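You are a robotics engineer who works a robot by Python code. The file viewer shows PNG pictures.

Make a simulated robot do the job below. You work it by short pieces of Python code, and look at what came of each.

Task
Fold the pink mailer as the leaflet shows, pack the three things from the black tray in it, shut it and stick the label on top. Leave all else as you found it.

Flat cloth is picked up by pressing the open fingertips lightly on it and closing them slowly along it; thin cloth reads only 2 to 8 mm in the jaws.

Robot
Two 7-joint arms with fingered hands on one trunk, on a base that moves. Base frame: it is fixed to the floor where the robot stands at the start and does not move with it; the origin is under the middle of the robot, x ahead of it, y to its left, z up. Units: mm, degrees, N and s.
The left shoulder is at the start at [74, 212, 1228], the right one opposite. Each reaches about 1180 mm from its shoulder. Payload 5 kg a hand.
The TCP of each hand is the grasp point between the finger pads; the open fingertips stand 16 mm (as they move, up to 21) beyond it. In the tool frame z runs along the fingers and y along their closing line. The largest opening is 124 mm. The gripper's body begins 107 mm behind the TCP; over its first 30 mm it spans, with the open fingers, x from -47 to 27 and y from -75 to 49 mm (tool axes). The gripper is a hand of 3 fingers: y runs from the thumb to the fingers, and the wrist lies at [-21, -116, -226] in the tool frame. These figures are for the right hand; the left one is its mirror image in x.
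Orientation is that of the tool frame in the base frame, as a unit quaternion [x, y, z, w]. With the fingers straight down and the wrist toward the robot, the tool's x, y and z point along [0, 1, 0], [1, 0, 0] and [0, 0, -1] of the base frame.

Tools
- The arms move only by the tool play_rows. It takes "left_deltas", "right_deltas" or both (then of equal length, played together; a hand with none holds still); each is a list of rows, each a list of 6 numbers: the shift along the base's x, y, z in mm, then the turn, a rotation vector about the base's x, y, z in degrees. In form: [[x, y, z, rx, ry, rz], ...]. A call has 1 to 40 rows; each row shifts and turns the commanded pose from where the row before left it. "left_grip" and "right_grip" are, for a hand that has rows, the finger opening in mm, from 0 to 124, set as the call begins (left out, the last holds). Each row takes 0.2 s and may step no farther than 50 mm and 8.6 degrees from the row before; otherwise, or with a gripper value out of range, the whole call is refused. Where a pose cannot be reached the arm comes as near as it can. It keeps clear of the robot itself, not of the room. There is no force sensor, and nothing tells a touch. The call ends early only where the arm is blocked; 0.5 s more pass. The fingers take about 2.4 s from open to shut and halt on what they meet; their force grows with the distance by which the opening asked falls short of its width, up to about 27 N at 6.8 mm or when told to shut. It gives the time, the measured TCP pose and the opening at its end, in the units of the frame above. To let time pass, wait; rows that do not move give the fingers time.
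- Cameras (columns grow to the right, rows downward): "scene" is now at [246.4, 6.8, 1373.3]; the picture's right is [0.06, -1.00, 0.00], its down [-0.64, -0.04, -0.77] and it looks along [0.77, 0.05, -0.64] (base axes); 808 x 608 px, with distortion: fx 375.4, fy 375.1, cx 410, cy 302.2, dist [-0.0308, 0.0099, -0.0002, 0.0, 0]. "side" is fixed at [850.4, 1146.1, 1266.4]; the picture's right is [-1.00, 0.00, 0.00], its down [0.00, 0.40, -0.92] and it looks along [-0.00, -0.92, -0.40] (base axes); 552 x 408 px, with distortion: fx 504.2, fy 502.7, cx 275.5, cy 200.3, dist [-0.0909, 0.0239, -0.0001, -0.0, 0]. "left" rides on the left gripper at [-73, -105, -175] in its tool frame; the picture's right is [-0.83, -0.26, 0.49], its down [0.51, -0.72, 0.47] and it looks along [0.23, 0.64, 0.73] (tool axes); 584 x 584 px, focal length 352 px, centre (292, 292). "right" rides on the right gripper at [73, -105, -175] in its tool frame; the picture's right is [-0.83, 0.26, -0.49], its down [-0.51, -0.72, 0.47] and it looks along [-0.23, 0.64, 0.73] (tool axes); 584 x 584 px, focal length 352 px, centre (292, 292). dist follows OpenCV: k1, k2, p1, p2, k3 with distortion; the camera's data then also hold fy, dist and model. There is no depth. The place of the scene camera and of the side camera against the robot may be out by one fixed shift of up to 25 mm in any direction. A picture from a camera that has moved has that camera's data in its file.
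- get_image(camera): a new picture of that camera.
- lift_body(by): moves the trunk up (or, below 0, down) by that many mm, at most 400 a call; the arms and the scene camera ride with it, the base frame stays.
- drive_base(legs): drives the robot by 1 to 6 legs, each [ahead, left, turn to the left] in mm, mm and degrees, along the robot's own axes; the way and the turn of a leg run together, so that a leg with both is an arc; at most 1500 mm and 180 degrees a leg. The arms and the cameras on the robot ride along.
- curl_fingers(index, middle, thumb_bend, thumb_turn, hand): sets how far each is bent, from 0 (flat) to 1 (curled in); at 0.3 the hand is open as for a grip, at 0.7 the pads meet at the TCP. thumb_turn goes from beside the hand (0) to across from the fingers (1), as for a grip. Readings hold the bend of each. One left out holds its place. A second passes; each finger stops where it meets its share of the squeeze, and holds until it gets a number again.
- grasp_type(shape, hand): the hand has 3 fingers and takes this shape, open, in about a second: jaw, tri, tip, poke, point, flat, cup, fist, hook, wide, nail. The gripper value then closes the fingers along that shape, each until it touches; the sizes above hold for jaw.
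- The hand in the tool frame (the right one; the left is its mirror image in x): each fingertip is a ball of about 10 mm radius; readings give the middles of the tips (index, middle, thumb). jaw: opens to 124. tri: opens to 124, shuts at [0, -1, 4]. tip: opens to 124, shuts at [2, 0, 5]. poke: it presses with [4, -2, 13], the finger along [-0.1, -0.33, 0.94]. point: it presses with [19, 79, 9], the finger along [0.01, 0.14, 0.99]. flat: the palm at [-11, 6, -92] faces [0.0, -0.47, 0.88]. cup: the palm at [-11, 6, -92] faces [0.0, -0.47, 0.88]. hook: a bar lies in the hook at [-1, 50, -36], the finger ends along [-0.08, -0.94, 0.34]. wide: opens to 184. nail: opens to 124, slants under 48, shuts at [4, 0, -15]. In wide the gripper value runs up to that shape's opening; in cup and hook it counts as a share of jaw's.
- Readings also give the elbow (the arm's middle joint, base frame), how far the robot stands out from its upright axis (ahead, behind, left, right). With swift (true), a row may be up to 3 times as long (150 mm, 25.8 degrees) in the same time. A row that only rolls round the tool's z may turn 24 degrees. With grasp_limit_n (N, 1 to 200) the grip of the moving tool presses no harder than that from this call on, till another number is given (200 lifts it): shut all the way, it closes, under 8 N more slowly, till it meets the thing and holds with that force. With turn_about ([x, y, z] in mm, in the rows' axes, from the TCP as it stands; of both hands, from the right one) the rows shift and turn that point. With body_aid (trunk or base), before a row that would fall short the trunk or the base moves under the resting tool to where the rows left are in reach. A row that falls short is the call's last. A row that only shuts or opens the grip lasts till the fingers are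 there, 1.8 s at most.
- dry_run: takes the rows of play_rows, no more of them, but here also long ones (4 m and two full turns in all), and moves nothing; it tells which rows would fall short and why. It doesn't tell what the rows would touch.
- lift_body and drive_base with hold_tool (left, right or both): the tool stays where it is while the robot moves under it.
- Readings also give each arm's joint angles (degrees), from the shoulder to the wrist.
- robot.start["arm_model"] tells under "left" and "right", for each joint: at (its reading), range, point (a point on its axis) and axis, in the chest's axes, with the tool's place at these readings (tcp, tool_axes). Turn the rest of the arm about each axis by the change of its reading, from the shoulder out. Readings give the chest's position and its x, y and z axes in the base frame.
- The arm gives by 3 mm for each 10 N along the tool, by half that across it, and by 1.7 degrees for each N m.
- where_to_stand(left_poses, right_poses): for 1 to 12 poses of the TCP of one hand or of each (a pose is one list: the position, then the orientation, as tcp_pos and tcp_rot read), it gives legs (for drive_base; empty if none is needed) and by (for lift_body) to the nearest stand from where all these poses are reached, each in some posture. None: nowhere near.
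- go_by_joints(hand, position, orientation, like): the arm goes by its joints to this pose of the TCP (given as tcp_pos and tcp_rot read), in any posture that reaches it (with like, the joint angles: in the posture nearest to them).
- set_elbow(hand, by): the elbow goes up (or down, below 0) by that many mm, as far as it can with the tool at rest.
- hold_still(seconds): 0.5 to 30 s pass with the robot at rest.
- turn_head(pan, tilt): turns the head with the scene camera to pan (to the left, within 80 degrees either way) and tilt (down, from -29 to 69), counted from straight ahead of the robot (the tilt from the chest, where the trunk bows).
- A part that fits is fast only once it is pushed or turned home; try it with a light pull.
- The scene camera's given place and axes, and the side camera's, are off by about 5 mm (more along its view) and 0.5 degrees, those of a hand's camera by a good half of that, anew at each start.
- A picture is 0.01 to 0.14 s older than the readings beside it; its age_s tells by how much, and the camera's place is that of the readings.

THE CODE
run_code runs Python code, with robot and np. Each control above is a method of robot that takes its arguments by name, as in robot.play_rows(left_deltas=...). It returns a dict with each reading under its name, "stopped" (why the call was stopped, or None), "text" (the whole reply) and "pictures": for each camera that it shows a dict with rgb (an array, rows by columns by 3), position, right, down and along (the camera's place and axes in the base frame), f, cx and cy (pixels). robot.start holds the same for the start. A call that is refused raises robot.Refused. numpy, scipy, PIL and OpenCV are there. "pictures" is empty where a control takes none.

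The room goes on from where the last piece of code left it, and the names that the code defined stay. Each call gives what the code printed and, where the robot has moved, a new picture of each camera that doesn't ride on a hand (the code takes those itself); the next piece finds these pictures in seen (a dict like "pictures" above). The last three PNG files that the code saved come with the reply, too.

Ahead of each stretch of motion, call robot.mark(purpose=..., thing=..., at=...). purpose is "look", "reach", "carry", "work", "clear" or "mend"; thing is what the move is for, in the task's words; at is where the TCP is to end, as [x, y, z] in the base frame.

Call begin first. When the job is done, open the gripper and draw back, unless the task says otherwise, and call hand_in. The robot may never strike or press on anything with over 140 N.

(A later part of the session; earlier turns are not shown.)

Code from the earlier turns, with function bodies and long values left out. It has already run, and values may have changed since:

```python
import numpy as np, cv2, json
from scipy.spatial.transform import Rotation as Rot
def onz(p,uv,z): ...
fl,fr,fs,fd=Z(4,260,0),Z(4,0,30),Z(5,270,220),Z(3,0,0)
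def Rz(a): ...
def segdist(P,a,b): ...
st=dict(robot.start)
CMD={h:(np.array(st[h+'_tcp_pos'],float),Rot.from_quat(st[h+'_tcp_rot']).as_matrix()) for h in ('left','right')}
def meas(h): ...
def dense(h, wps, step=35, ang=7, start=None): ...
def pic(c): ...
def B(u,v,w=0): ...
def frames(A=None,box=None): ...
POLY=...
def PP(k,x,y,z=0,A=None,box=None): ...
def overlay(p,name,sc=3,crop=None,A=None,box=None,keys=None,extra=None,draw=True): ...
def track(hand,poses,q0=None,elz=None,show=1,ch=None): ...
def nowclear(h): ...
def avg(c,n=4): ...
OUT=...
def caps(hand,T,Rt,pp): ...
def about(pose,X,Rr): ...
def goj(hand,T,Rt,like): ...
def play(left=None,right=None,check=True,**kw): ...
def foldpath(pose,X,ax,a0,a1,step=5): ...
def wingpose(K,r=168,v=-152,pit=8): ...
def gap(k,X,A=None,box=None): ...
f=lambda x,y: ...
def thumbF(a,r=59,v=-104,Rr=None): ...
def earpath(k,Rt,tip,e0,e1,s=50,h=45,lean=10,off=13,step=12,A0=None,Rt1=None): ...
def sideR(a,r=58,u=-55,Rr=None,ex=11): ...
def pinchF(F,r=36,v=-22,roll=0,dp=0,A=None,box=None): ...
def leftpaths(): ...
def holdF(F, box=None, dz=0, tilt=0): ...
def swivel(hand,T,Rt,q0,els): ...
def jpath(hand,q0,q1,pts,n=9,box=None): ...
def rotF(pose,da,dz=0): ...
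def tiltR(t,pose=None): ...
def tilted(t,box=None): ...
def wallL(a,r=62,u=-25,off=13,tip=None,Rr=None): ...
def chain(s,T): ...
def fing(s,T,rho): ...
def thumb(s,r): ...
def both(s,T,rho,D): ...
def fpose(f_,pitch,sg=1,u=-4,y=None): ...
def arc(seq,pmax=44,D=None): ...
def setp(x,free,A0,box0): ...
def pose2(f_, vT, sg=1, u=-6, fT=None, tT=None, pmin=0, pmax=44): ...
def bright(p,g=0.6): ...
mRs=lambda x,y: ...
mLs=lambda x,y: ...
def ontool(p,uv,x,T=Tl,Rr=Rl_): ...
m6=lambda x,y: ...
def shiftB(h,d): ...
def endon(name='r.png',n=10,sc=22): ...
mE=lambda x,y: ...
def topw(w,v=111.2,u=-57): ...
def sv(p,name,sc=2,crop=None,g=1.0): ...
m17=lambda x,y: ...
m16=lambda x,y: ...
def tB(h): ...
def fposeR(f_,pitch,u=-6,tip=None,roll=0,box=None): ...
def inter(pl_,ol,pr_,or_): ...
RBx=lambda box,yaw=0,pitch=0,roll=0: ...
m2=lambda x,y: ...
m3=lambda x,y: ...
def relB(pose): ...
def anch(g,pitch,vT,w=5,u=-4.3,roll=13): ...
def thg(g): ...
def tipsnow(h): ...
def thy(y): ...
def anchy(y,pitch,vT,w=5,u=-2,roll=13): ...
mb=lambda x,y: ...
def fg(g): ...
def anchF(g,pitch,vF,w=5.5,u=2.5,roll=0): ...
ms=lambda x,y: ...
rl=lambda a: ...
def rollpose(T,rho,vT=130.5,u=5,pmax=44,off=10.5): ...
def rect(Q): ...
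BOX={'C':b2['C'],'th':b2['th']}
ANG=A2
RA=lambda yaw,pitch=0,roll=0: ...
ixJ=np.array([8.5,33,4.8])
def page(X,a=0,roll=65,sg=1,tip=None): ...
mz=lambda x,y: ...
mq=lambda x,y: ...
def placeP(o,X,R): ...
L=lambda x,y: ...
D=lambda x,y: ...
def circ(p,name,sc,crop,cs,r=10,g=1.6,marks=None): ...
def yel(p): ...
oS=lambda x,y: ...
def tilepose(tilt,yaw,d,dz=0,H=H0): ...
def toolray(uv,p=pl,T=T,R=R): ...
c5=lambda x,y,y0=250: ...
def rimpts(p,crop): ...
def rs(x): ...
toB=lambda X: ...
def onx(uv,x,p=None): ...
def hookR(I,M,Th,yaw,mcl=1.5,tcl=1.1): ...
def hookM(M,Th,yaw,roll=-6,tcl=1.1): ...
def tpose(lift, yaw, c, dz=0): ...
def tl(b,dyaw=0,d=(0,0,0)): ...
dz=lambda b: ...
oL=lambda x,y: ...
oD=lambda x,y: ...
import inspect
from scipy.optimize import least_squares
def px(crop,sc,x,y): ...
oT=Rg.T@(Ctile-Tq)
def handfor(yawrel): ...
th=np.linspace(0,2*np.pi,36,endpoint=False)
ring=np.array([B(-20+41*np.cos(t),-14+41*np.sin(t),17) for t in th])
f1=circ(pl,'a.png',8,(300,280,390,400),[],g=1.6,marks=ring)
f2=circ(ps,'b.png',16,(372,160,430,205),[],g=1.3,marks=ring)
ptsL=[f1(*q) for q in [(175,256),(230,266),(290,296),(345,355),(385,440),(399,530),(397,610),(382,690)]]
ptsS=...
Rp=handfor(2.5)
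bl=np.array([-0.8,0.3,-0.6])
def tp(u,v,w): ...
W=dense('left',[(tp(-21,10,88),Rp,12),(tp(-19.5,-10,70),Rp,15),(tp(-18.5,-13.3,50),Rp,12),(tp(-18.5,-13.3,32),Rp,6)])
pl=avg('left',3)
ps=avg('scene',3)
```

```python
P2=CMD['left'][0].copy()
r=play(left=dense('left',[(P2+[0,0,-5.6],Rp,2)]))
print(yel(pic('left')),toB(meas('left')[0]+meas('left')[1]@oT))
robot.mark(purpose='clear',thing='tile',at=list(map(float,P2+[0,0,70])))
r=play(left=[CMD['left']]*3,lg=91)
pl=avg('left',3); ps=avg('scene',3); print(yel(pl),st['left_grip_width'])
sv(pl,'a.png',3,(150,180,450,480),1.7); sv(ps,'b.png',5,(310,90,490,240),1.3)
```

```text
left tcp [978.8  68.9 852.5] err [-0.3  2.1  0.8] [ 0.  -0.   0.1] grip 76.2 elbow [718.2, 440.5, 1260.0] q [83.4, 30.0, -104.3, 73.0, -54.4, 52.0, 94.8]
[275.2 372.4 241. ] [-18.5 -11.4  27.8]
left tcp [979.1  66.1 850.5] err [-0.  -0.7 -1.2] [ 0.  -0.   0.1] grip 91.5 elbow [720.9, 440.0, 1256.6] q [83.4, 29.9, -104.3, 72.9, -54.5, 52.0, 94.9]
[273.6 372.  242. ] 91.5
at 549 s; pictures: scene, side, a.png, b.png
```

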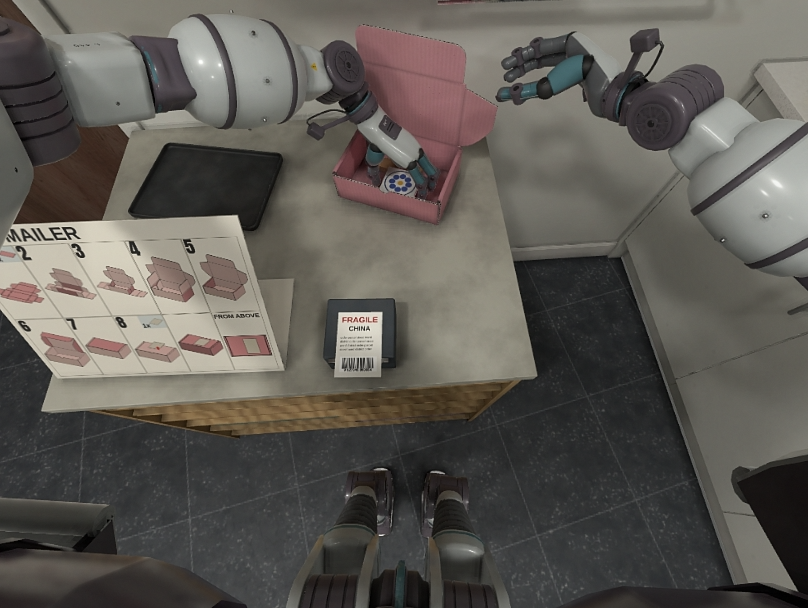

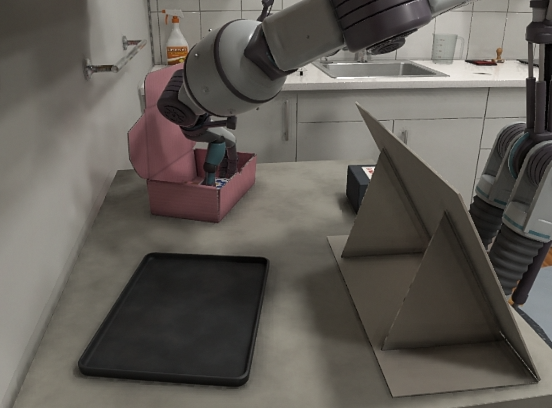

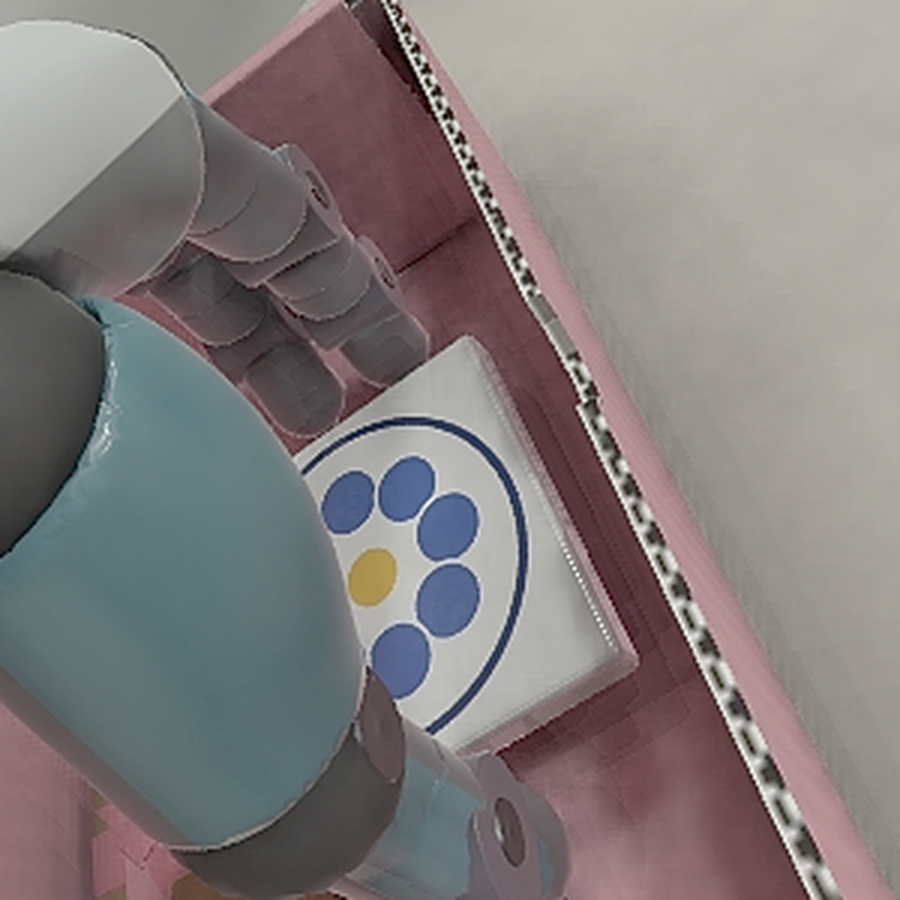

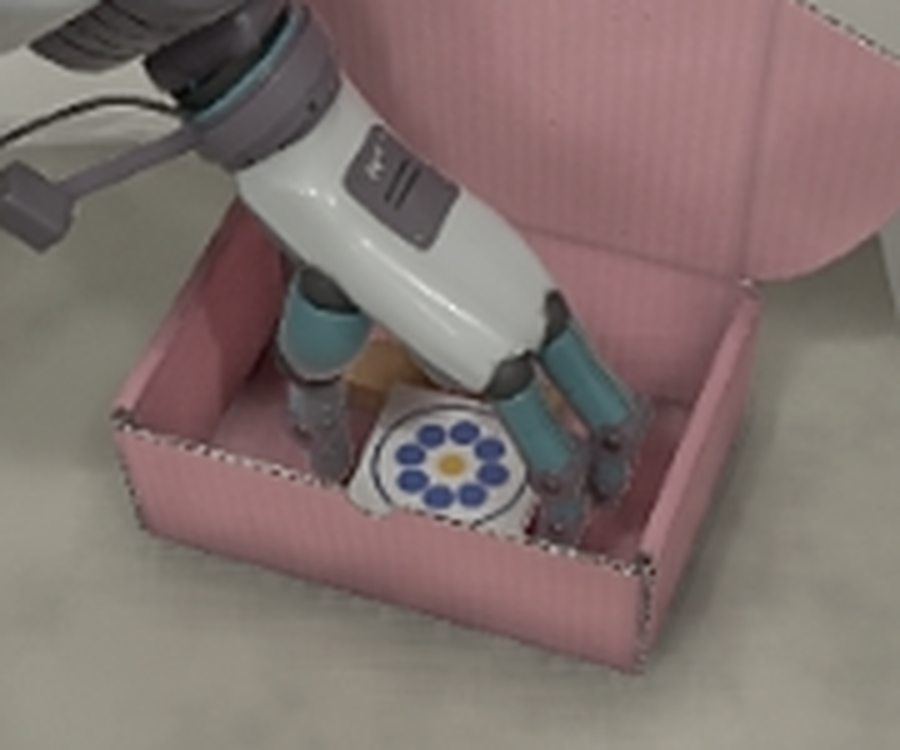

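```python
print(ixJ); print(ANG); print({k:np.array(v).round(1).tolist() for k,v in POLY.items() if k[0] in 'lwtLWT' or 'wing' in k.lower()}); print(list(POLY.keys()))
print(st['left_joint angles'],st['right_joint angles'])
print([ (j['range']) for j in robot.start['arm_model']['left']['joints']] if 'joints' in robot.start['arm_model']['left'] else robot.start['arm_model']['left'])
```

```text
[ 8.5 33.   4.8]
{'F': np.float64(86.25819640230314), 'K': np.float64(89.60898864734222), 'eFL': 90, 'eFR': 90, 'eBL': 90, 'eBR': 90, 'sL': 90, 'tL': 90, 'iL': 90, 'sR': 90, 'tR': 90, 'iR': 90, 'lid': np.float64(1.4419166098815865), 'wL': np.float64(1.4747720230771213), 'wR': np.float64(2.5389683015726154), 'tuck': np.float64(4.122300851695913)}
{'tL': [[0.0, -73.0], [6.5, -73.0], [6.5, 73.0], [0.0, 73.0]], 'tR': [[0.0, -73.0], [6.5, -73.0], [6.5, 73.0], [0.0, 73.0]], 'lid': [[0, -107], [149, -107], [149, 107], [0, 107]], 'tuck': [[0, -103], [55, -103], [66, -97], [70, -85], [70, 85], [66, 97], [55, 103], [0, 103]], 'wL': [[0, -1], [18, -7], [35, -20], [52, -40], [67, -65], [67, -119], [0, -143]], 'wR': [[0, 1], [18, 7], [35, 20], [52, 40], [67, 65], [67, 119], [0, 143]]}
['floor', 'F', 'K', 'eFL', 'eFR', 'eBL', 'eBR', 'sL', 'sR', 'tL', 'tR', 'iL', 'iR', 'lid', 'tuck', 'wL', 'wR']
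[83.4, 29.9, -104.3, 72.9, -54.5, 52.0, 94.9] [40.3, 53.7, -41.8, 108.6, 58.3, -26.1, 76.5]
{'at': [41.16, 41.85, -3.07, 143.56, 37.86, -106.79, 35.84], 'range': [[-66.0, 170.0], [-23.0, 147.0], [-147.0, 147.0], [2.0, 144.0], [-164.0, 164.0], [-115.0, 115.0], [-172.0, 172.0]], 'point': [[20.0, 127.9, 0.0], [20.0, 211.7, 0.0], [90.3, 307.5, -80.5], [282.4, 529.5, -245.7], [324.6, 463.4, -122.8], [344.4, 295.1, 125.1], [394.3, 295.1, 101.9]], 'axis': [[0.0, -1.0, 0.0], [0.7529, 0.0, 0.6581], [-0.4902, -0.6672, 0.5608], [0.3981, -0.7438, -0.5369], [-0.0662, 0.5604, -0.8255], [-0.2473, -0.8108, -0.5306], [-0.9063, -0.0001, 0.4225]], 'slides': [False, False, False, False, False, False, False], 'tcp': [552.6, 273.7, -19.6], 'tool_axes': [[-0.0002, 1.0, -0.0002], [0.8829, 0.0002, 0.4695], [0.4695, -0.0001, -0.8829]]}
at 549 s; pictures: none, as the robot has not moved
```

```python
def wallc(hand,T,Rt,pp):
    o=[]
    for n,a,b,r in caps(hand,T,Rt,pp): o.append((int(1260-max(a[0],b[0])-r),n))
    return min(o)
def lidpts(A=None,box=None,keys=('lid','tuck','wL','wR'),d=6):
    from matplotlib.path import Path
    f=frames(A,box); out={}
    for k in keys:
        P=np.array(POLY[k],float); g=np.array([(x,y) for x in np.arange(P[:,0].min(),P[:,0].max()+.1,d) for y in np.arange(P[:,1].min(),P[:,1].max()+.1,d)])
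        m=np.array([cv2.pointPolygonTest(P.astype(np.float32),(float(x),float(y)),False)>=0 for x,y in g])
        e=np.concatenate([np.linspace(P[i],P[(i+1)%len(P)],12) for i in range(len(P))])
        g=np.r_[g[m],e]; out[k]=(f[k]@np.c_[g,np.zeros(len(g)),np.ones(len(g))].T).T[:,:3]
    return out
src=inspect.getsource(lidpts).replace("    from matplotlib.path import Path\n","")
exec(src)
def handcaps(hand,T,Rt,g):
    sx=1 if hand=='right' else -1
    Wp=lambda x,y,z:T+Rt@np.array([x*sx,y,z]); yt=10+g*.495; th=thg(g)
    c=[]
    for nm,x,xb in(('ix',8.7,14),('mid',-15.5,-19)):
        c+= [(nm+'3',Wp(x,yt,4.8),Wp(x,yt+7,-18),10),(nm+'2',Wp(x,yt+7,-18),Wp(x,yt*.55+40,-42),12),(nm+'1',Wp(x,yt*.55+40,-42),Wp(xb,38,-88),13)]
    c+=[('th3',Wp(0,th[1],th[2]),Wp(0,th[1]-6,-22),10.5),('th2',Wp(0,th[1]-6,-22),Wp(0,th[1]*.6-30,-58),13),('th1',Wp(0,th[1]*.6-30,-58),Wp(3,-48,-110),20),
        ('palm',Wp(-8,25,-105),Wp(-12,-50,-155),28),('palm2',Wp(10,25,-105),Wp(0,-50,-155),22),('cam',Wp(73,-105,-175),Wp(73,-105,-176),24)]
    return c
def hclear(hand,pose,g,LP,top=3):
    o=[]
    for n,a,b,r in handcaps(hand,pose[0],pose[1],g):
        for k,P in LP.items(): o.append((round(float(segdist(P,a,b).min()-r-1.5),1),n,k))
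    return sorted(o)[:top]
LP=lidpts(keys=('lid','tuck','wL','wR','tL','tR','F'))
aL=10; gL=40
Pb=page(B(63,98,178),aL,65,-1,tip=thg(gL))
Pout=(Pb[0]-Pb[1]@np.array([0,0,100.]),Pb[1])
print(relB(Pb),relB(Pout)); print(hclear('left',Pb,gL,LP,6)); print(hclear('left',Pout,gL,LP))
Rmid=Rot.from_matrix(Pb[1]@Rp.T).as_rotvec(); print(np.degrees(np.linalg.norm(Rmid)))
Ri=lambda t:Rot.from_rotvec(Rmid*t).as_matrix()@Rp
WL=[(B(-26,-12,105),Rp,30),(B(-30,90,150),Ri(.3),35),(B(0,190,195),Ri(.7),35),(Pout[0],Pb[1],30),(Pb[0],Pb[1],20)]
W=dense('left',WL,ang=8); print(len(W))
o=track('left',W,show=2)
for p,oo in zip(W,o): print(hclear('left',p,60,LP,1),wallc('left',p[0],p[1],oo[2]),end=';')
```

```text
(array([ 92.2, 107. , 179.8]), array([ 10.,   0., -65.])) (array([ 76.5, 196.3, 222. ]), array([ 10.,   0., -65.]))
[(0.8, 'th3', 'lid'), (3.2, 'th3', 'wL'), (7.8, 'th2', 'wL'), (12.4, 'th2', 'lid'), (17.0, 'th1', 'wL'), (19.2, 'palm', 'wL')]
[(27.9, 'th3', 'wL'), (33.8, 'mid3', 'wL'), (40.5, 'ix3', 'wL')]
115.58170651155939
25
0 [979.  68. 877.] [  85.   31. -103.   75.  -55.   53.   97.] 0.0 [ 718.  449. 1270.] {'leaf': (116, 'upper'), 'shelf': (90, 'bulb')}
2 [979.  70. 928.] [  87.   33. -101.   79.  -57.   56.  101.] 0.0 [ 714.  464. 1290.] {'shelf': (57, 'bulb')}
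4 [989. 110. 946.] [ 86.  37. -99.  75. -48.  58. 103.] 0.0 [ 697.  491. 1289.] {'shelf': (50, 'bulb')}
6 [999. 149. 964.] [ 85.  40. -97.  72. -40.  59. 107.] 0.0 [ 680.  514. 1287.] {'shelf': (48, 'bulb')}
8 [1014.  183.  980.] [ 84.  43. -96.  69. -33.  59. 112.] 0.0 [ 667.  530. 1284.] {'shelf': (50, 'bulb')}
10 [1033.  213.  996.] [ 83.  44. -96.  65. -25.  59. 119.] 0.0 [ 656.  542. 1280.] {'shelf': (56, 'bulb')}
12 [1052.  242. 1010.] [ 83.  46. -96.  63. -19.  57. 127.] 0.0 [ 644.  554. 1278.] {'shelf': (62, 'bulb')}
14 [1077.  253. 1023.] [ 82.  47. -96.  62. -14.  52. 136.] 0.0 [ 639.  559. 1276.] {'leaf': (116, 'fore'), 'shelf': (67, 'bulb')}
16 [1107.  247. 1034.] [ 82.  47. -96.  62. -10.  45. 145.] 0.0 [ 641.  557. 1276.] {'leaf': (115, 'fore'), 'shelf': (69, 'bulb')}
18 [1137.  240. 1045.] [ 83.  47. -97.  64.  -7.  37. 155.] 0.0 [ 643.  556. 1279.] {'leaf': (119, 'fore'), 'shelf': (68, 'bulb')}
20 [1133.  210. 1031.] [ 82.  46. -97.  65.  -6.  34. 154.] 0.0 [ 648.  548. 1272.] {'leaf': (111, 'fore'), 'shelf': (80, 'bulb')}
22 [1130.  180. 1017.] [ 81.  44. -97.  67.  -5.  31. 153.] 0.0 [ 653.  539. 1263.] {'leaf': (103, 'fore'), 'shelf': (92, 'bulb')}
24 [1126.  150. 1003.] [ 80.  43. -97.  68.  -5.  28. 152.] 0.0 [ 659.  529. 1254.] {'leaf': (94, 'fore'), 'shelf': (104, 'bulb')}
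[(28.2, 'ix1', 'tR')] (175, 'wrist');[(35.5, 'ix3', 'F')] (175, 'wrist');[(42.1, 'ix3', 'F')] (175, 'wrist');[(49.3, 'th3', 'F')] (166, 'wrist');[(46.2, 'th3', 'tL')] (159, 'wrist');[(39.8, 'th3', 'tL')] (153, 'wrist');[(40.8, 'th3', 'tL')] (150, 'wrist');[(40.2, 'palm', 'tuck')] (148, 'wrist');[(32.5, 'mid1', 'lid')] (145, 'wrist');[(22.5, 'mid1', 'wL')] (143, 'wrist');[(14.5, 'mid1', 'wL')] (143, 'wrist');[(14.4, 'mid1', 'wL')] (134, 'palm');[(15.4, 'mid2', 'wL')] (123, 'palm');[(20.7, 'mid3', 'wL')] (113, 'palm');[(9.8, 'mid3', 'wL')] (99, 'palm');[(7.6, 'mid3', 'wL')] (85, 'palm');[(16.2, 'mid3', 'wL')] (73, 'fing');[(28.7, 'mid3', 'wL')] (56, 'fing');[(34.4, 'th3', 'wL')] (41, 'fing');[(26.0, 'th3', 'wL')] (43, 'fing');[(19.8, 'th3', 'wL')] (44, 'fing');[(17.0, 'th3', 'wL')] (46, 'fing');[(14.9, 'th3', 'wL')] (48, 'fing');[(12.9, 'th3', 'wL')] (50, 'fing');[(10.5, 'th3', 'lid')] (51, 'fing');
at 549 s; pictures: none, as the robot has not moved
```

```python
Pout=(Pb[0]-Pb[1]@np.array([0,0,88.]),Pb[1])
WL1=dense('left',[(B(-26,-13,50),Rp,12),(B(-26,-8,100),Rp,26)])
WL2=dense('left',[(B(-32,90,150),Ri(.3),36),(B(-10,205,195),Ri(.7),36),(B(45,215,218),Ri(.92),30),(Pout[0],Pb[1],22)],ang=8,start=WL1[-1])
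o=track('left',WL1+WL2,show=6)
print([hclear('left',p,60,LP,1)[0][0] for p in WL2])
robot.mark(purpose='clear',thing='tile',at=list(map(float,B(-26,-8,100))))
r=play(left=WL1)
robot.mark(purpose='reach',thing='lid of the mailer (thumb as backstop)',at=list(map(float,Pb[0])))
r=play(left=WL2,lg=gL,grasp_limit_n=200)
print(nowclear('left'),st['right_fingertips'])
pl=avg('left',3); ps=avg('scene',3); pr=avg('right',3); pd=avg('side',3)
overlay(pl,'a.png',1.7,(0,0,584,584),keys=('lid','tuck','wL','wR','tL','tR','F')); overlay(pr,'b.png',1.7,(0,0,584,584),keys=('lid','tuck','wL','wR','tL','tR','F')); overlay(ps,'c.png',4,(290,10,530,240),keys=('lid','tuck','wL','wR','tL','tR','F'))
```

```text
0 [979.  68. 862.] [  84.   30. -104.   74.  -55.   53.   96.] 0.0 [ 718.  444. 1263.] {'leaf': (110, 'upper'), 'shelf': (100, 'bulb')}
6 [994. 131. 953.] [ 86.  39. -98.  74. -44.  58. 105.] 0.0 [ 688.  503. 1288.] {'shelf': (50, 'bulb')}
12 [1039.  239. 1003.] [ 83.  46. -96.  64. -22.  59. 122.] 0.0 [ 645.  553. 1280.] {'shelf': (60, 'bulb')}
18 [1112.  267. 1041.] [ 83.  48. -97.  62.  -8.  44. 148.] 0.0 [ 634.  565. 1280.] {'leaf': (117, 'fore'), 'shelf': (68, 'bulb')}
21 [1136.  229. 1040.] [ 83.  46. -98.  64.  -6.  36. 155.] 0.0 [ 645.  553. 1277.] {'leaf': (116, 'fore'), 'shelf': (72, 'bulb')}
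[46.8, 42.5, 37.2, 39.6, 42.2, 35.8, 27.0, 20.8, 21.7, 26.3, 36.7, 29.3, 26.4, 28.9, 37.5, 33.8, 33.6, 28.1]
left tcp [978.8  73.9 923.7] err [-1.4  0.   0.7] [ 0.  -0.   0.1] grip 91.5 elbow [716.3, 464.7, 1299.7] q [88.8, 33.1, -103.8, 78.7, -54.5, 54.5, 99.5]
left tcp [1137.1  229.1 1039.5] err [ 1.4 -0.3 -0.5] [ 0.  -0.2 -0.3] grip 39.3 elbow [647.2, 551.7, 1274.4] q [81.6, 46.3, -95.8, 64.1, -8.1, 36.0, 155.8]
{'leaf': (113, 'fore'), 'shelf': (73, 'bulb')} [[8.6, 31.2, 5.1], [-15.2, 31.7, 4.6], [0.2, -37.3, 4.0]]
a.png crop (0, 0, 584, 584) sc 1.7
b.png crop (0, 0, 584, 584) sc 1.7
c.png crop (290, 10, 530, 240) sc 4
at 555 s; pictures: scene, side, a.png, b.png, c.png
```

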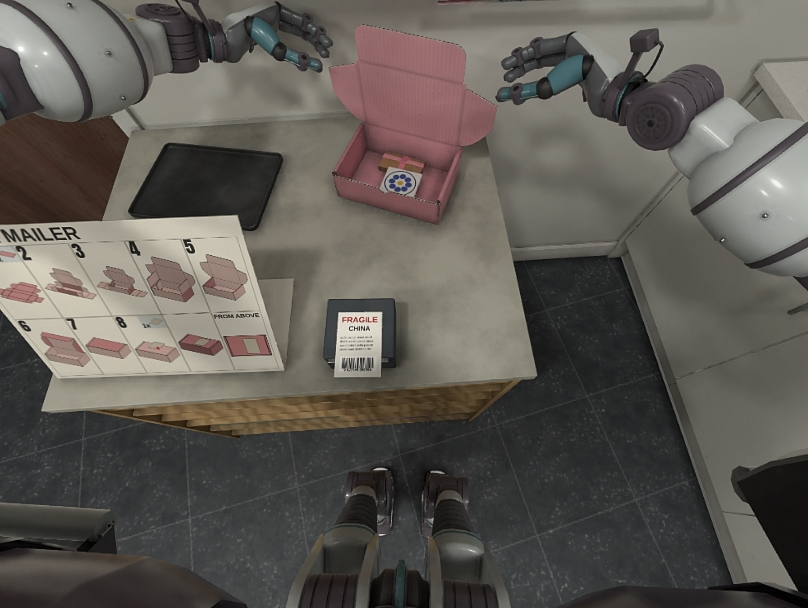

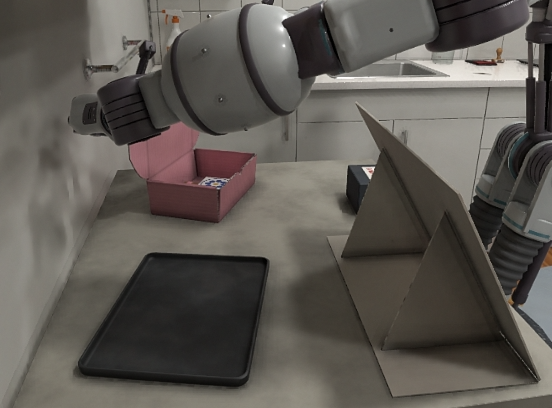

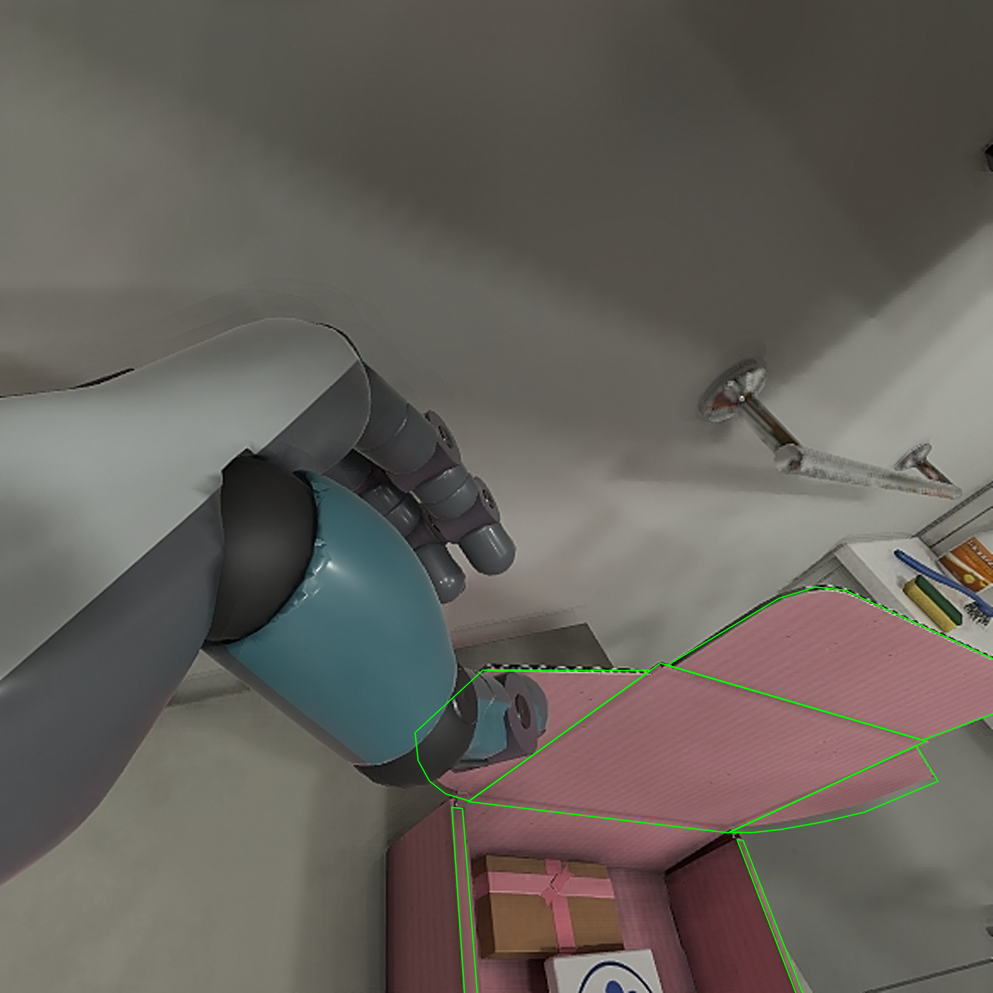

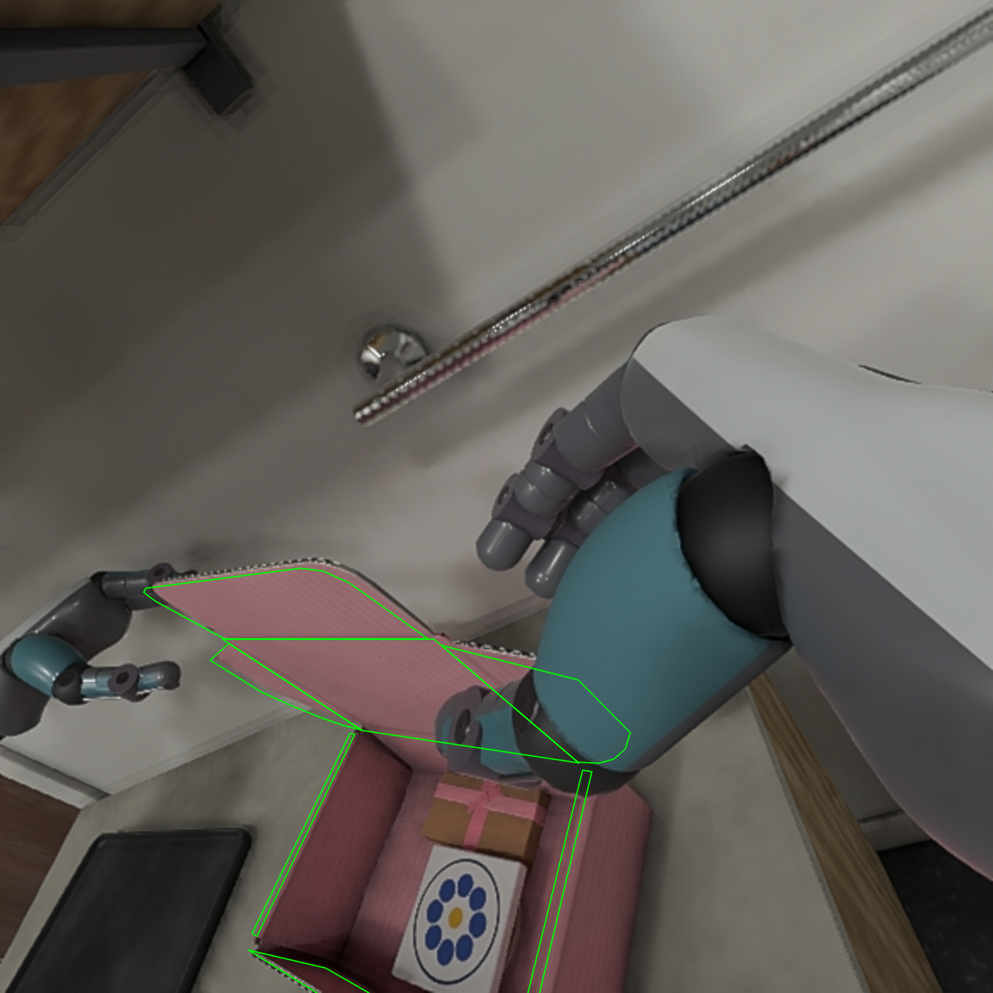

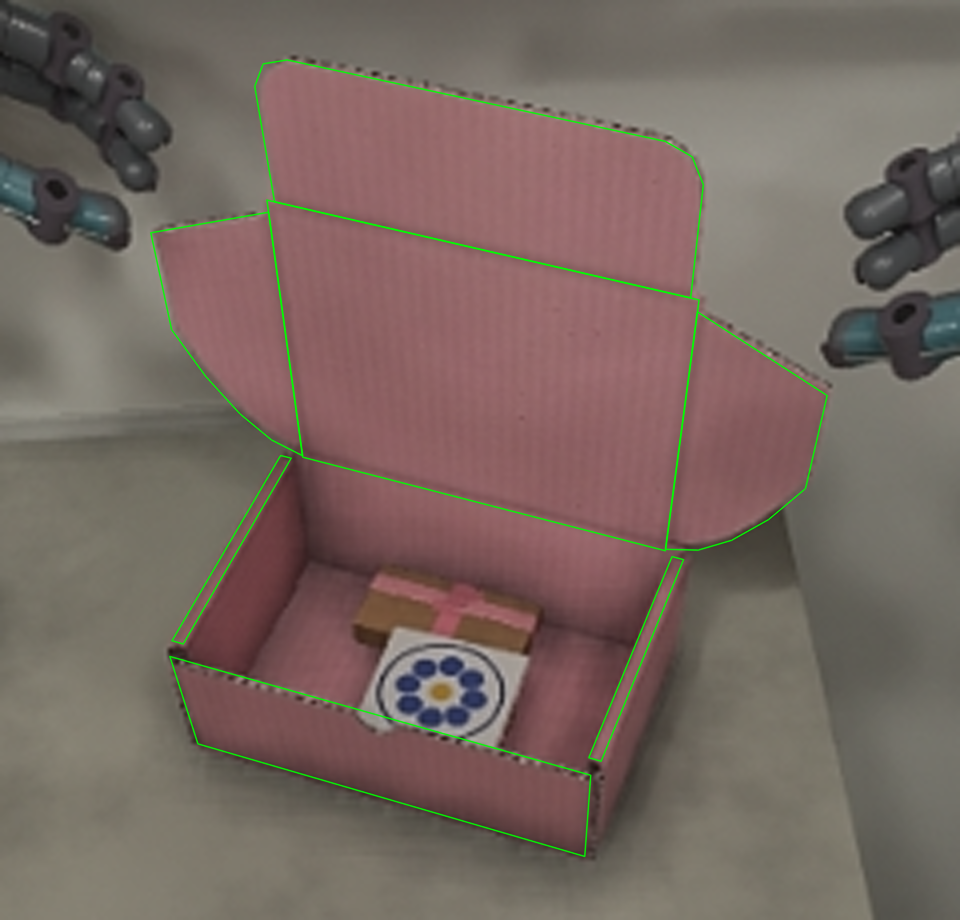

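```python
midR=np.array([-15.3,31.8,4.7]); ixR=np.array([8.6,31.5,4.9])
def Aw(**k): A=dict(ANG); A.update(k); return A
def tuckpose(phi,t,a,v=-55,off=0,roll=65):
    X=PP('tuck',t,v,-11.5-off,Aw(tuck=phi)); return page(X,a,roll,1,tip=midR)
PH=np.arange(4,125,8.)
TK=[tuckpose(p,np.interp(p,[4,124],[56,42]),np.interp(p,[4,40,124],[-5,0,28])) for p in PH]
for p,P in zip(PH,TK):
    L=lidpts(Aw(tuck=p),keys=('lid','tuck','wR'),d=4)
    print(p,relB(P)[0],[c for c in hclear('right',P,44,L,6) if not(c[1]=='mid3' and c[2]=='tuck')][:3],hclear('left',Pb,gL,{'tuck':lidpts(Aw(tuck=p),keys=('tuck',))['tuck']},1))
pre=tuckpose(4,56,-5,off=7)
WR=dense('right',[(pre[0]+Rz(BOX['th'])@np.array([2,-50,0]),pre[1],28),(pre[0],pre[1],20)])
print([hclear('right',p,44,LP,1) for p in WR])
o=track('right',WR+TK,show=3)
print(inter(Pb,track('left',[Pb],show=9)[-1],TK[-1],o[-1]))
```

```text
4.0 [ 49.4 -55.6 296.1] [(4.4, 'ix3', 'tuck'), (7.6, 'mid2', 'tuck'), (14.5, 'ix2', 'tuck')] [(29.8, 'th2', 'tuck')]
12.0 [ 41.7 -55.  295.6] [(6.4, 'ix3', 'tuck'), (8.3, 'mid2', 'tuck'), (16.4, 'ix2', 'tuck')] [(29.8, 'th2', 'tuck')]
20.0 [ 34.2 -54.3 294. ] [(8.5, 'ix3', 'tuck'), (8.8, 'mid2', 'tuck'), (18.4, 'ix2', 'tuck')] [(29.8, 'th2', 'tuck')]
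28.0 [ 27.1 -53.7 291.4] [(9.3, 'mid2', 'tuck'), (10.8, 'ix3', 'tuck'), (20.6, 'ix2', 'tuck')] [(29.8, 'th2', 'tuck')]
36.0 [ 20.6 -53.1 288. ] [(9.4, 'mid2', 'tuck'), (13.1, 'ix3', 'tuck'), (22.9, 'ix2', 'tuck')] [(29.8, 'th2', 'tuck')]
44.0 [ 14.8 -52.1 283.7] [(9.3, 'mid2', 'tuck'), (15.6, 'ix3', 'tuck'), (25.0, 'ix2', 'tuck')] [(29.8, 'th2', 'tuck')]
52.0 [  9.8 -50.6 278.8] [(8.9, 'mid2', 'tuck'), (17.8, 'ix3', 'tuck'), (26.2, 'mid1', 'tuck')] [(29.8, 'th2', 'tuck')]
60.0 [  5.7 -49.1 273.3] [(8.6, 'mid2', 'tuck'), (19.6, 'ix3', 'tuck'), (24.1, 'mid1', 'tuck')] [(29.8, 'th2', 'tuck')]
68.0 [  2.5 -47.7 267.4] [(8.1, 'mid2', 'tuck'), (20.9, 'ix3', 'tuck'), (22.0, 'mid1', 'tuck')] [(29.1, 'th2', 'tuck')]
76.0 [  0.3 -46.2 261.2] [(7.8, 'mid2', 'tuck'), (19.7, 'mid1', 'tuck'), (21.7, 'ix3', 'tuck')] [(27.7, 'th2', 'tuck')]
84.0 [ -0.9 -44.8 254.8] [(7.7, 'mid2', 'tuck'), (17.7, 'mid1', 'tuck'), (22.0, 'ix3', 'tuck')] [(25.6, 'th2', 'tuck')]
92.0 [ -1.2 -43.4 248.4] [(7.5, 'mid2', 'tuck'), (15.9, 'mid1', 'tuck'), (21.6, 'ix3', 'tuck')] [(23.0, 'th2', 'tuck')]
100.0 [ -0.5 -42.1 242. ] [(7.4, 'mid2', 'tuck'), (14.4, 'mid1', 'tuck'), (20.7, 'ix3', 'tuck')] [(19.8, 'th2', 'tuck')]
108.0 [  1.1 -40.7 235.9] [(7.5, 'mid2', 'tuck'), (13.1, 'mid1', 'tuck'), (19.3, 'ix3', 'tuck')] [(16.3, 'th2', 'tuck')]
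116.0 [  3.5 -39.4 230. ] [(7.6, 'mid2', 'tuck'), (12.1, 'mid1', 'tuck'), (17.4, 'ix3', 'tuck')] [(12.5, 'th2', 'tuck')]
124.0 [  6.7 -38.1 224.6] [(7.8, 'mid2', 'tuck'), (11.5, 'mid1', 'tuck'), (15.1, 'ix3', 'tuck')] [(9.0, 'th2', 'tuck')]
[[(42.3, 'ix3', 'tuck')], [(25.7, 'ix3', 'tuck')], [(15.1, 'ix3', 'tuck')], [(9.2, 'mid3', 'tuck')], [(8.7, 'mid3', 'tuck')], [(7.9, 'mid3', 'tuck')], [(7.2, 'mid3', 'tuck')]]
0 [1014. -100. 1097.] [ 42.  51. -42. 109.  55. -28.  80.] 0.0 [ 507. -552. 1128.] {}
3 [1033.  -44. 1120.] [ 47.  46. -45. 108.  48. -33.  86.] 0.0 [ 548. -516. 1117.] {'rail': (98, 'fing')}
6 [1046.    5. 1120.] [ 50.  41. -48. 106.  42. -35.  91.] 0.0 [ 578. -484. 1108.] {'shelf': (118, 'palm'), 'rail': (79, 'fing')}
9 [1025.   12. 1117.] [ 47.  41. -47. 110.  34. -38.  98.] 0.0 [ 566. -484. 1097.] {'rail': (100, 'fing')}
12 [1007.   20. 1107.] [ 44.  40. -47. 114.  23. -42. 107.] 0.0 [ 555. -478. 1081.] {'rail': (119, 'fing')}
15 [ 996.   28. 1090.] [ 42.  37. -49. 117.   8. -49. 119.] 0.0 [ 547. -462. 1060.] {}
18 [ 994.   33. 1071.] [ 41.  35. -52. 118.  -3. -57. 128.] 0.0 [ 547. -443. 1044.] {}
21 [ 999.   35. 1053.] [ 41.  32. -55. 116. -12. -65. 135.] 0.0 [ 553. -419. 1032.] {}
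22 [1003.   36. 1048.] [ 41.  31. -56. 116. -14. -67. 137.] 0.0 [ 556. -411. 1029.] {}
0 [1126.  150. 1003.] [ 79.  43. -96.  68.  -7.  28. 154.] 0.0 [ 658.  529. 1250.] {'leaf': (91, 'fore'), 'shelf': (106, 'bulb')}
(108, 'thumb', 'thumb')
at 555 s; pictures: none, as the robot has not moved
```

```python
def both(L,R):
    n=max(len(L),len(R)); return L+[L[-1]]*(n-len(L)),R+[R[-1]]*(n-len(R))
Pb=page(B(61.5,98,178),aL,65,-1,tip=thg(gL))
WLb=dense('left',[(Pb[0]-Pb[1]@np.array([0,3,20.]),Pb[1],18),(Pb[0],Pb[1],8)])
L_,R_=both(WLb,WR)
robot.mark(purpose='reach',thing='lid and its tuck flap',at=list(map(float,pre[0])))
r=play(left=L_,right=R_)
robot.mark(purpose='work',thing='fold the tuck flap in',at=list(map(float,TK[-1][0])))
r=play(right=TK[:8])
KE=('lid','tuck','wL','wR','tL','tR','F')
def look(A=None,box=None,n=3,keys=KE):
    global pl,pr,ps,pd,fl,fr,fs
    pl=avg('left',n); ps=avg('scene',n); pr=avg('right',n); pd=avg('side',n)
    fl=overlay(pl,'a.png',1.7,(0,0,584,584),A=A,box=box,keys=keys); fr=overlay(pr,'b.png',1.7,(0,0,584,584),A=A,box=box,keys=keys); fs=overlay(ps,'c.png',4,(290,10,530,240),A=A,box=box,keys=keys)
look(Aw(tuck=60))
```

```text
left tcp [1125.2  151.8 1004. ] err [0.2 1.2 1.2] [-0.  -0.  -0.2] grip 39.3 elbow [657.2, 532.7, 1250.3] q [78.6, 42.9, -95.3, 68.2, -7.6, 28.1, 154.3]
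right tcp [1047.6    2.8 1119.8] err [ 2.1 -1.9  0.1] [-0.1  0.2  0. ] grip 53.8 elbow [570.2, -464.6, 1084.7] q [45.9, 37.9, -41.9, 106.0, 43.9, -38.0, 84.7]
right tcp [ 999.8   24.1 1094.2] err [ 1.  -1.3 -2.1] [ 0.3  0.2 -0.1] grip 53.8 elbow [520.0, -418.5, 1007.5] q [33.6, 30.5, -35.6, 116.3, 16.7, -49.3, 100.5]
a.png crop (0, 0, 584, 584) sc 1.7
b.png crop (0, 0, 584, 584) sc 1.7
c.png crop (290, 10, 530, 240) sc 4
at 559 s; pictures: scene, side, a.png, b.png, c.png
```

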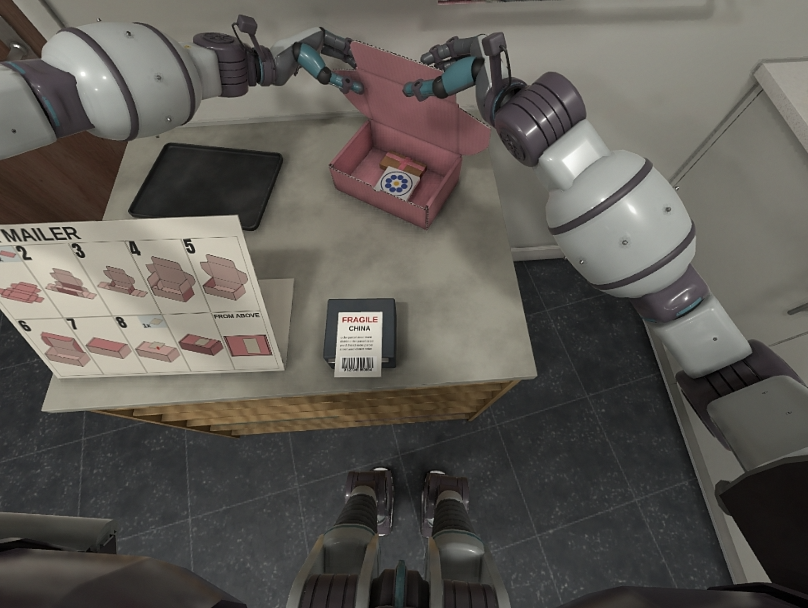

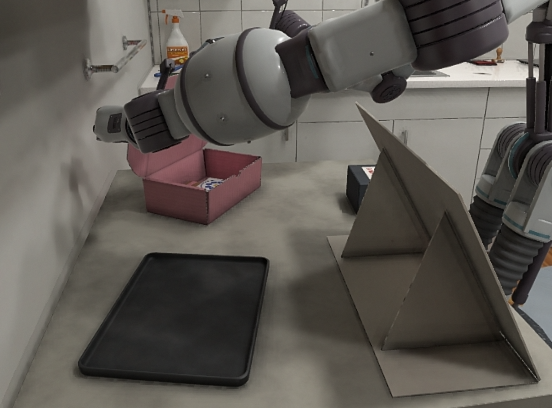

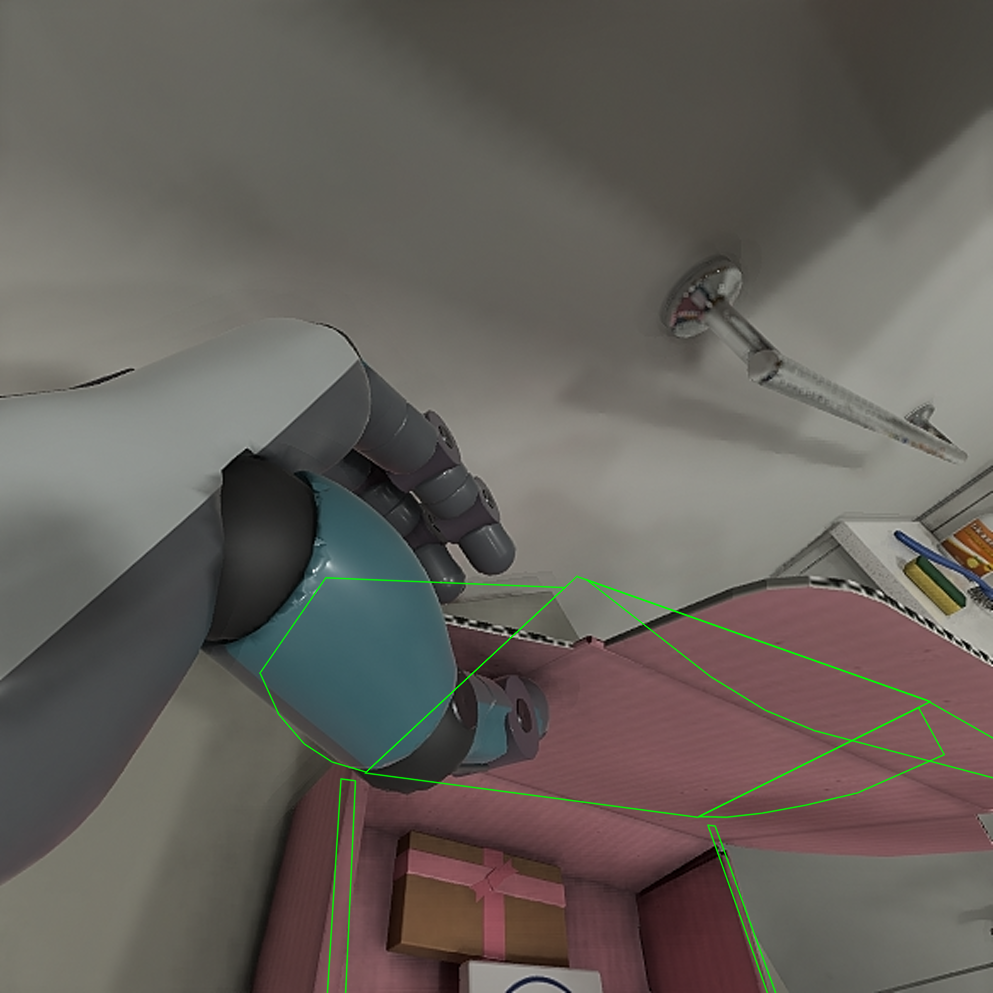

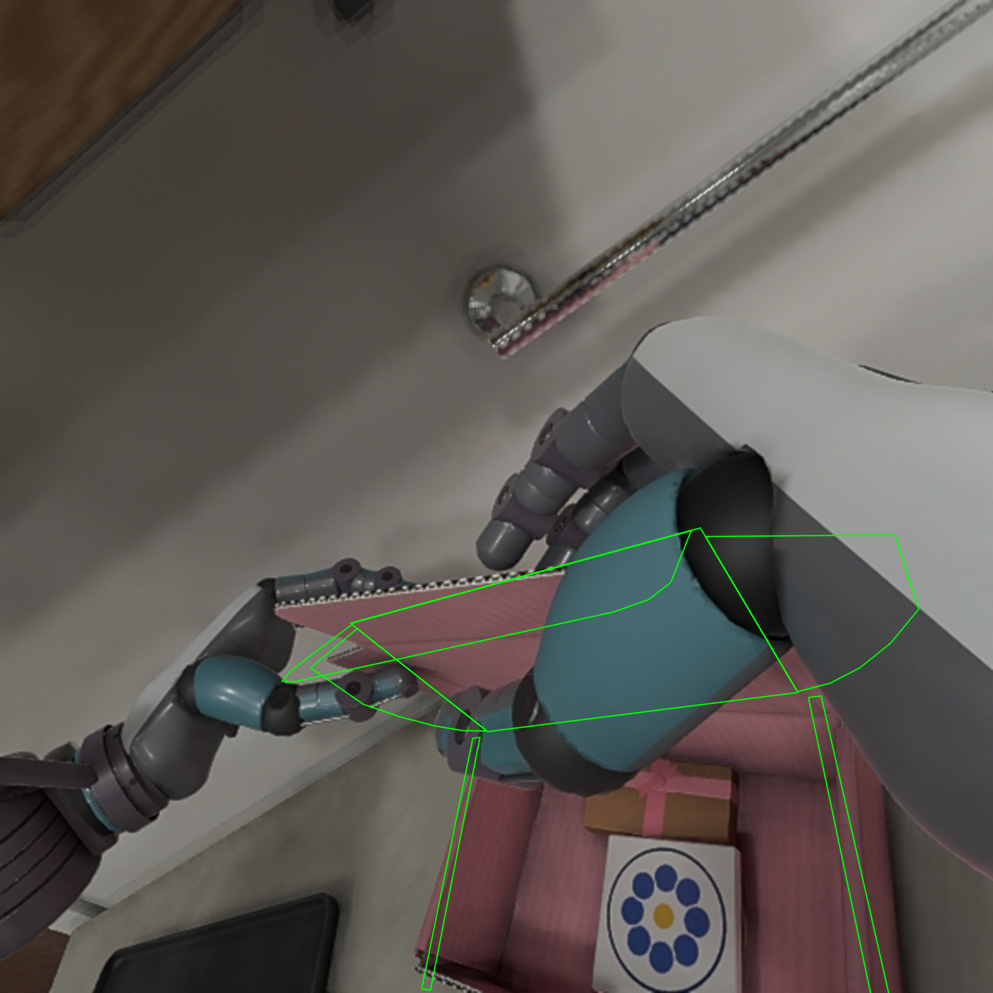

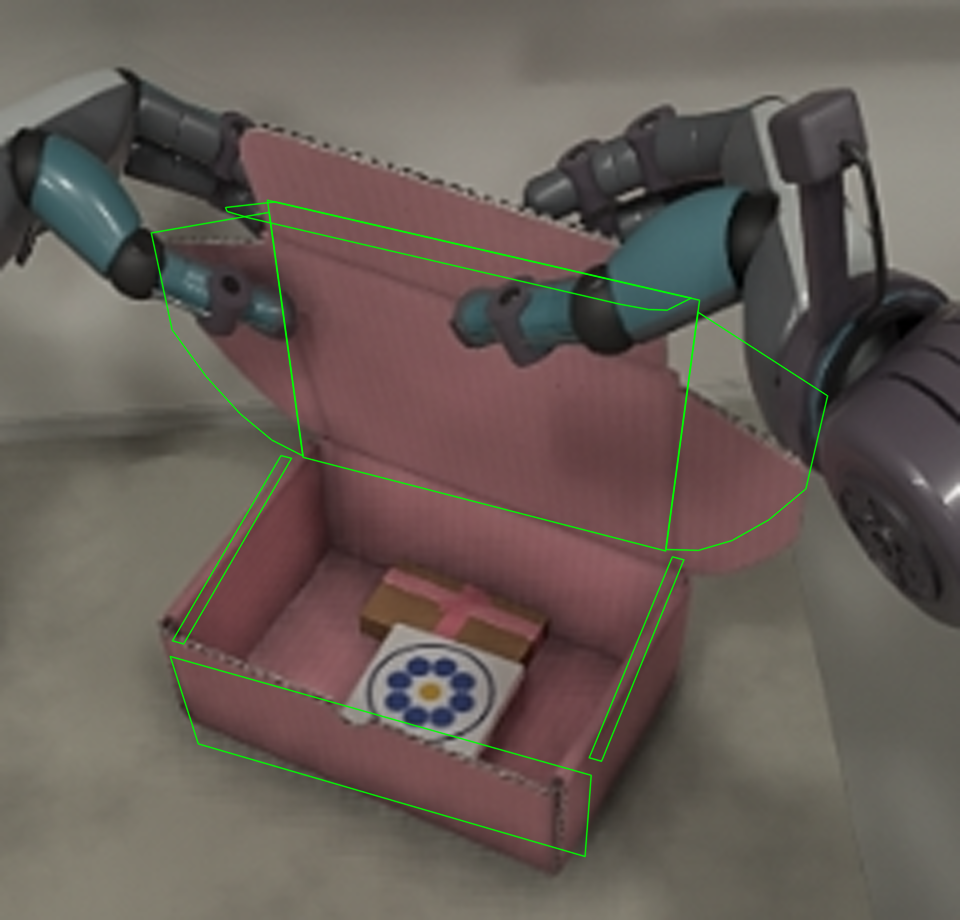

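```python
print(OUT)
pts=[(ps,'F',(74.5,116),fs(558,778)),(ps,'F',(0,116),fs(555,868)),(ps,'F',(74.5,-116),fs(165,624)),(ps,'lid',(0,107),fs(320,443)),(ps,'lid',(0,-107),fs(680,570)),(ps,'lid',(149,-107),fs(678,375)),(pl,'lid',(149,107),fl(590,641)),(pl,'lid',(0,-107),fl(722,846))]
print(POLY['F'])
overlay(ps,'c.png',5,(310,20,510,240),draw=False)
```

```text
{'F': [(1, 2)], 'eFL': [(2, 3), (3, 4), (4, 5)], 'eFR': [(2, 3), (3, 4), (4, 5)], 'eBL': [(2, 3), (3, 4), (4, 5)], 'eBR': [(2, 3), (3, 4), (4, 5)], 'iL': [(0, 1), (5, 6), (10, 11)], 'iR': [(0, 1), (5, 6), (10, 11)], 'tuck': [(0, 1), (3, 4), (6, 7)], 'wL': [(3, 4), (4, 5), (5, 6)], 'wR': [(3, 4), (4, 5), (5, 6)]}
[(0, -116), (74.5, -116), (74.5, 116), (0, 116)]
c.png crop (310, 20, 510, 240) sc 5
at 559 s; pictures: c.png
```

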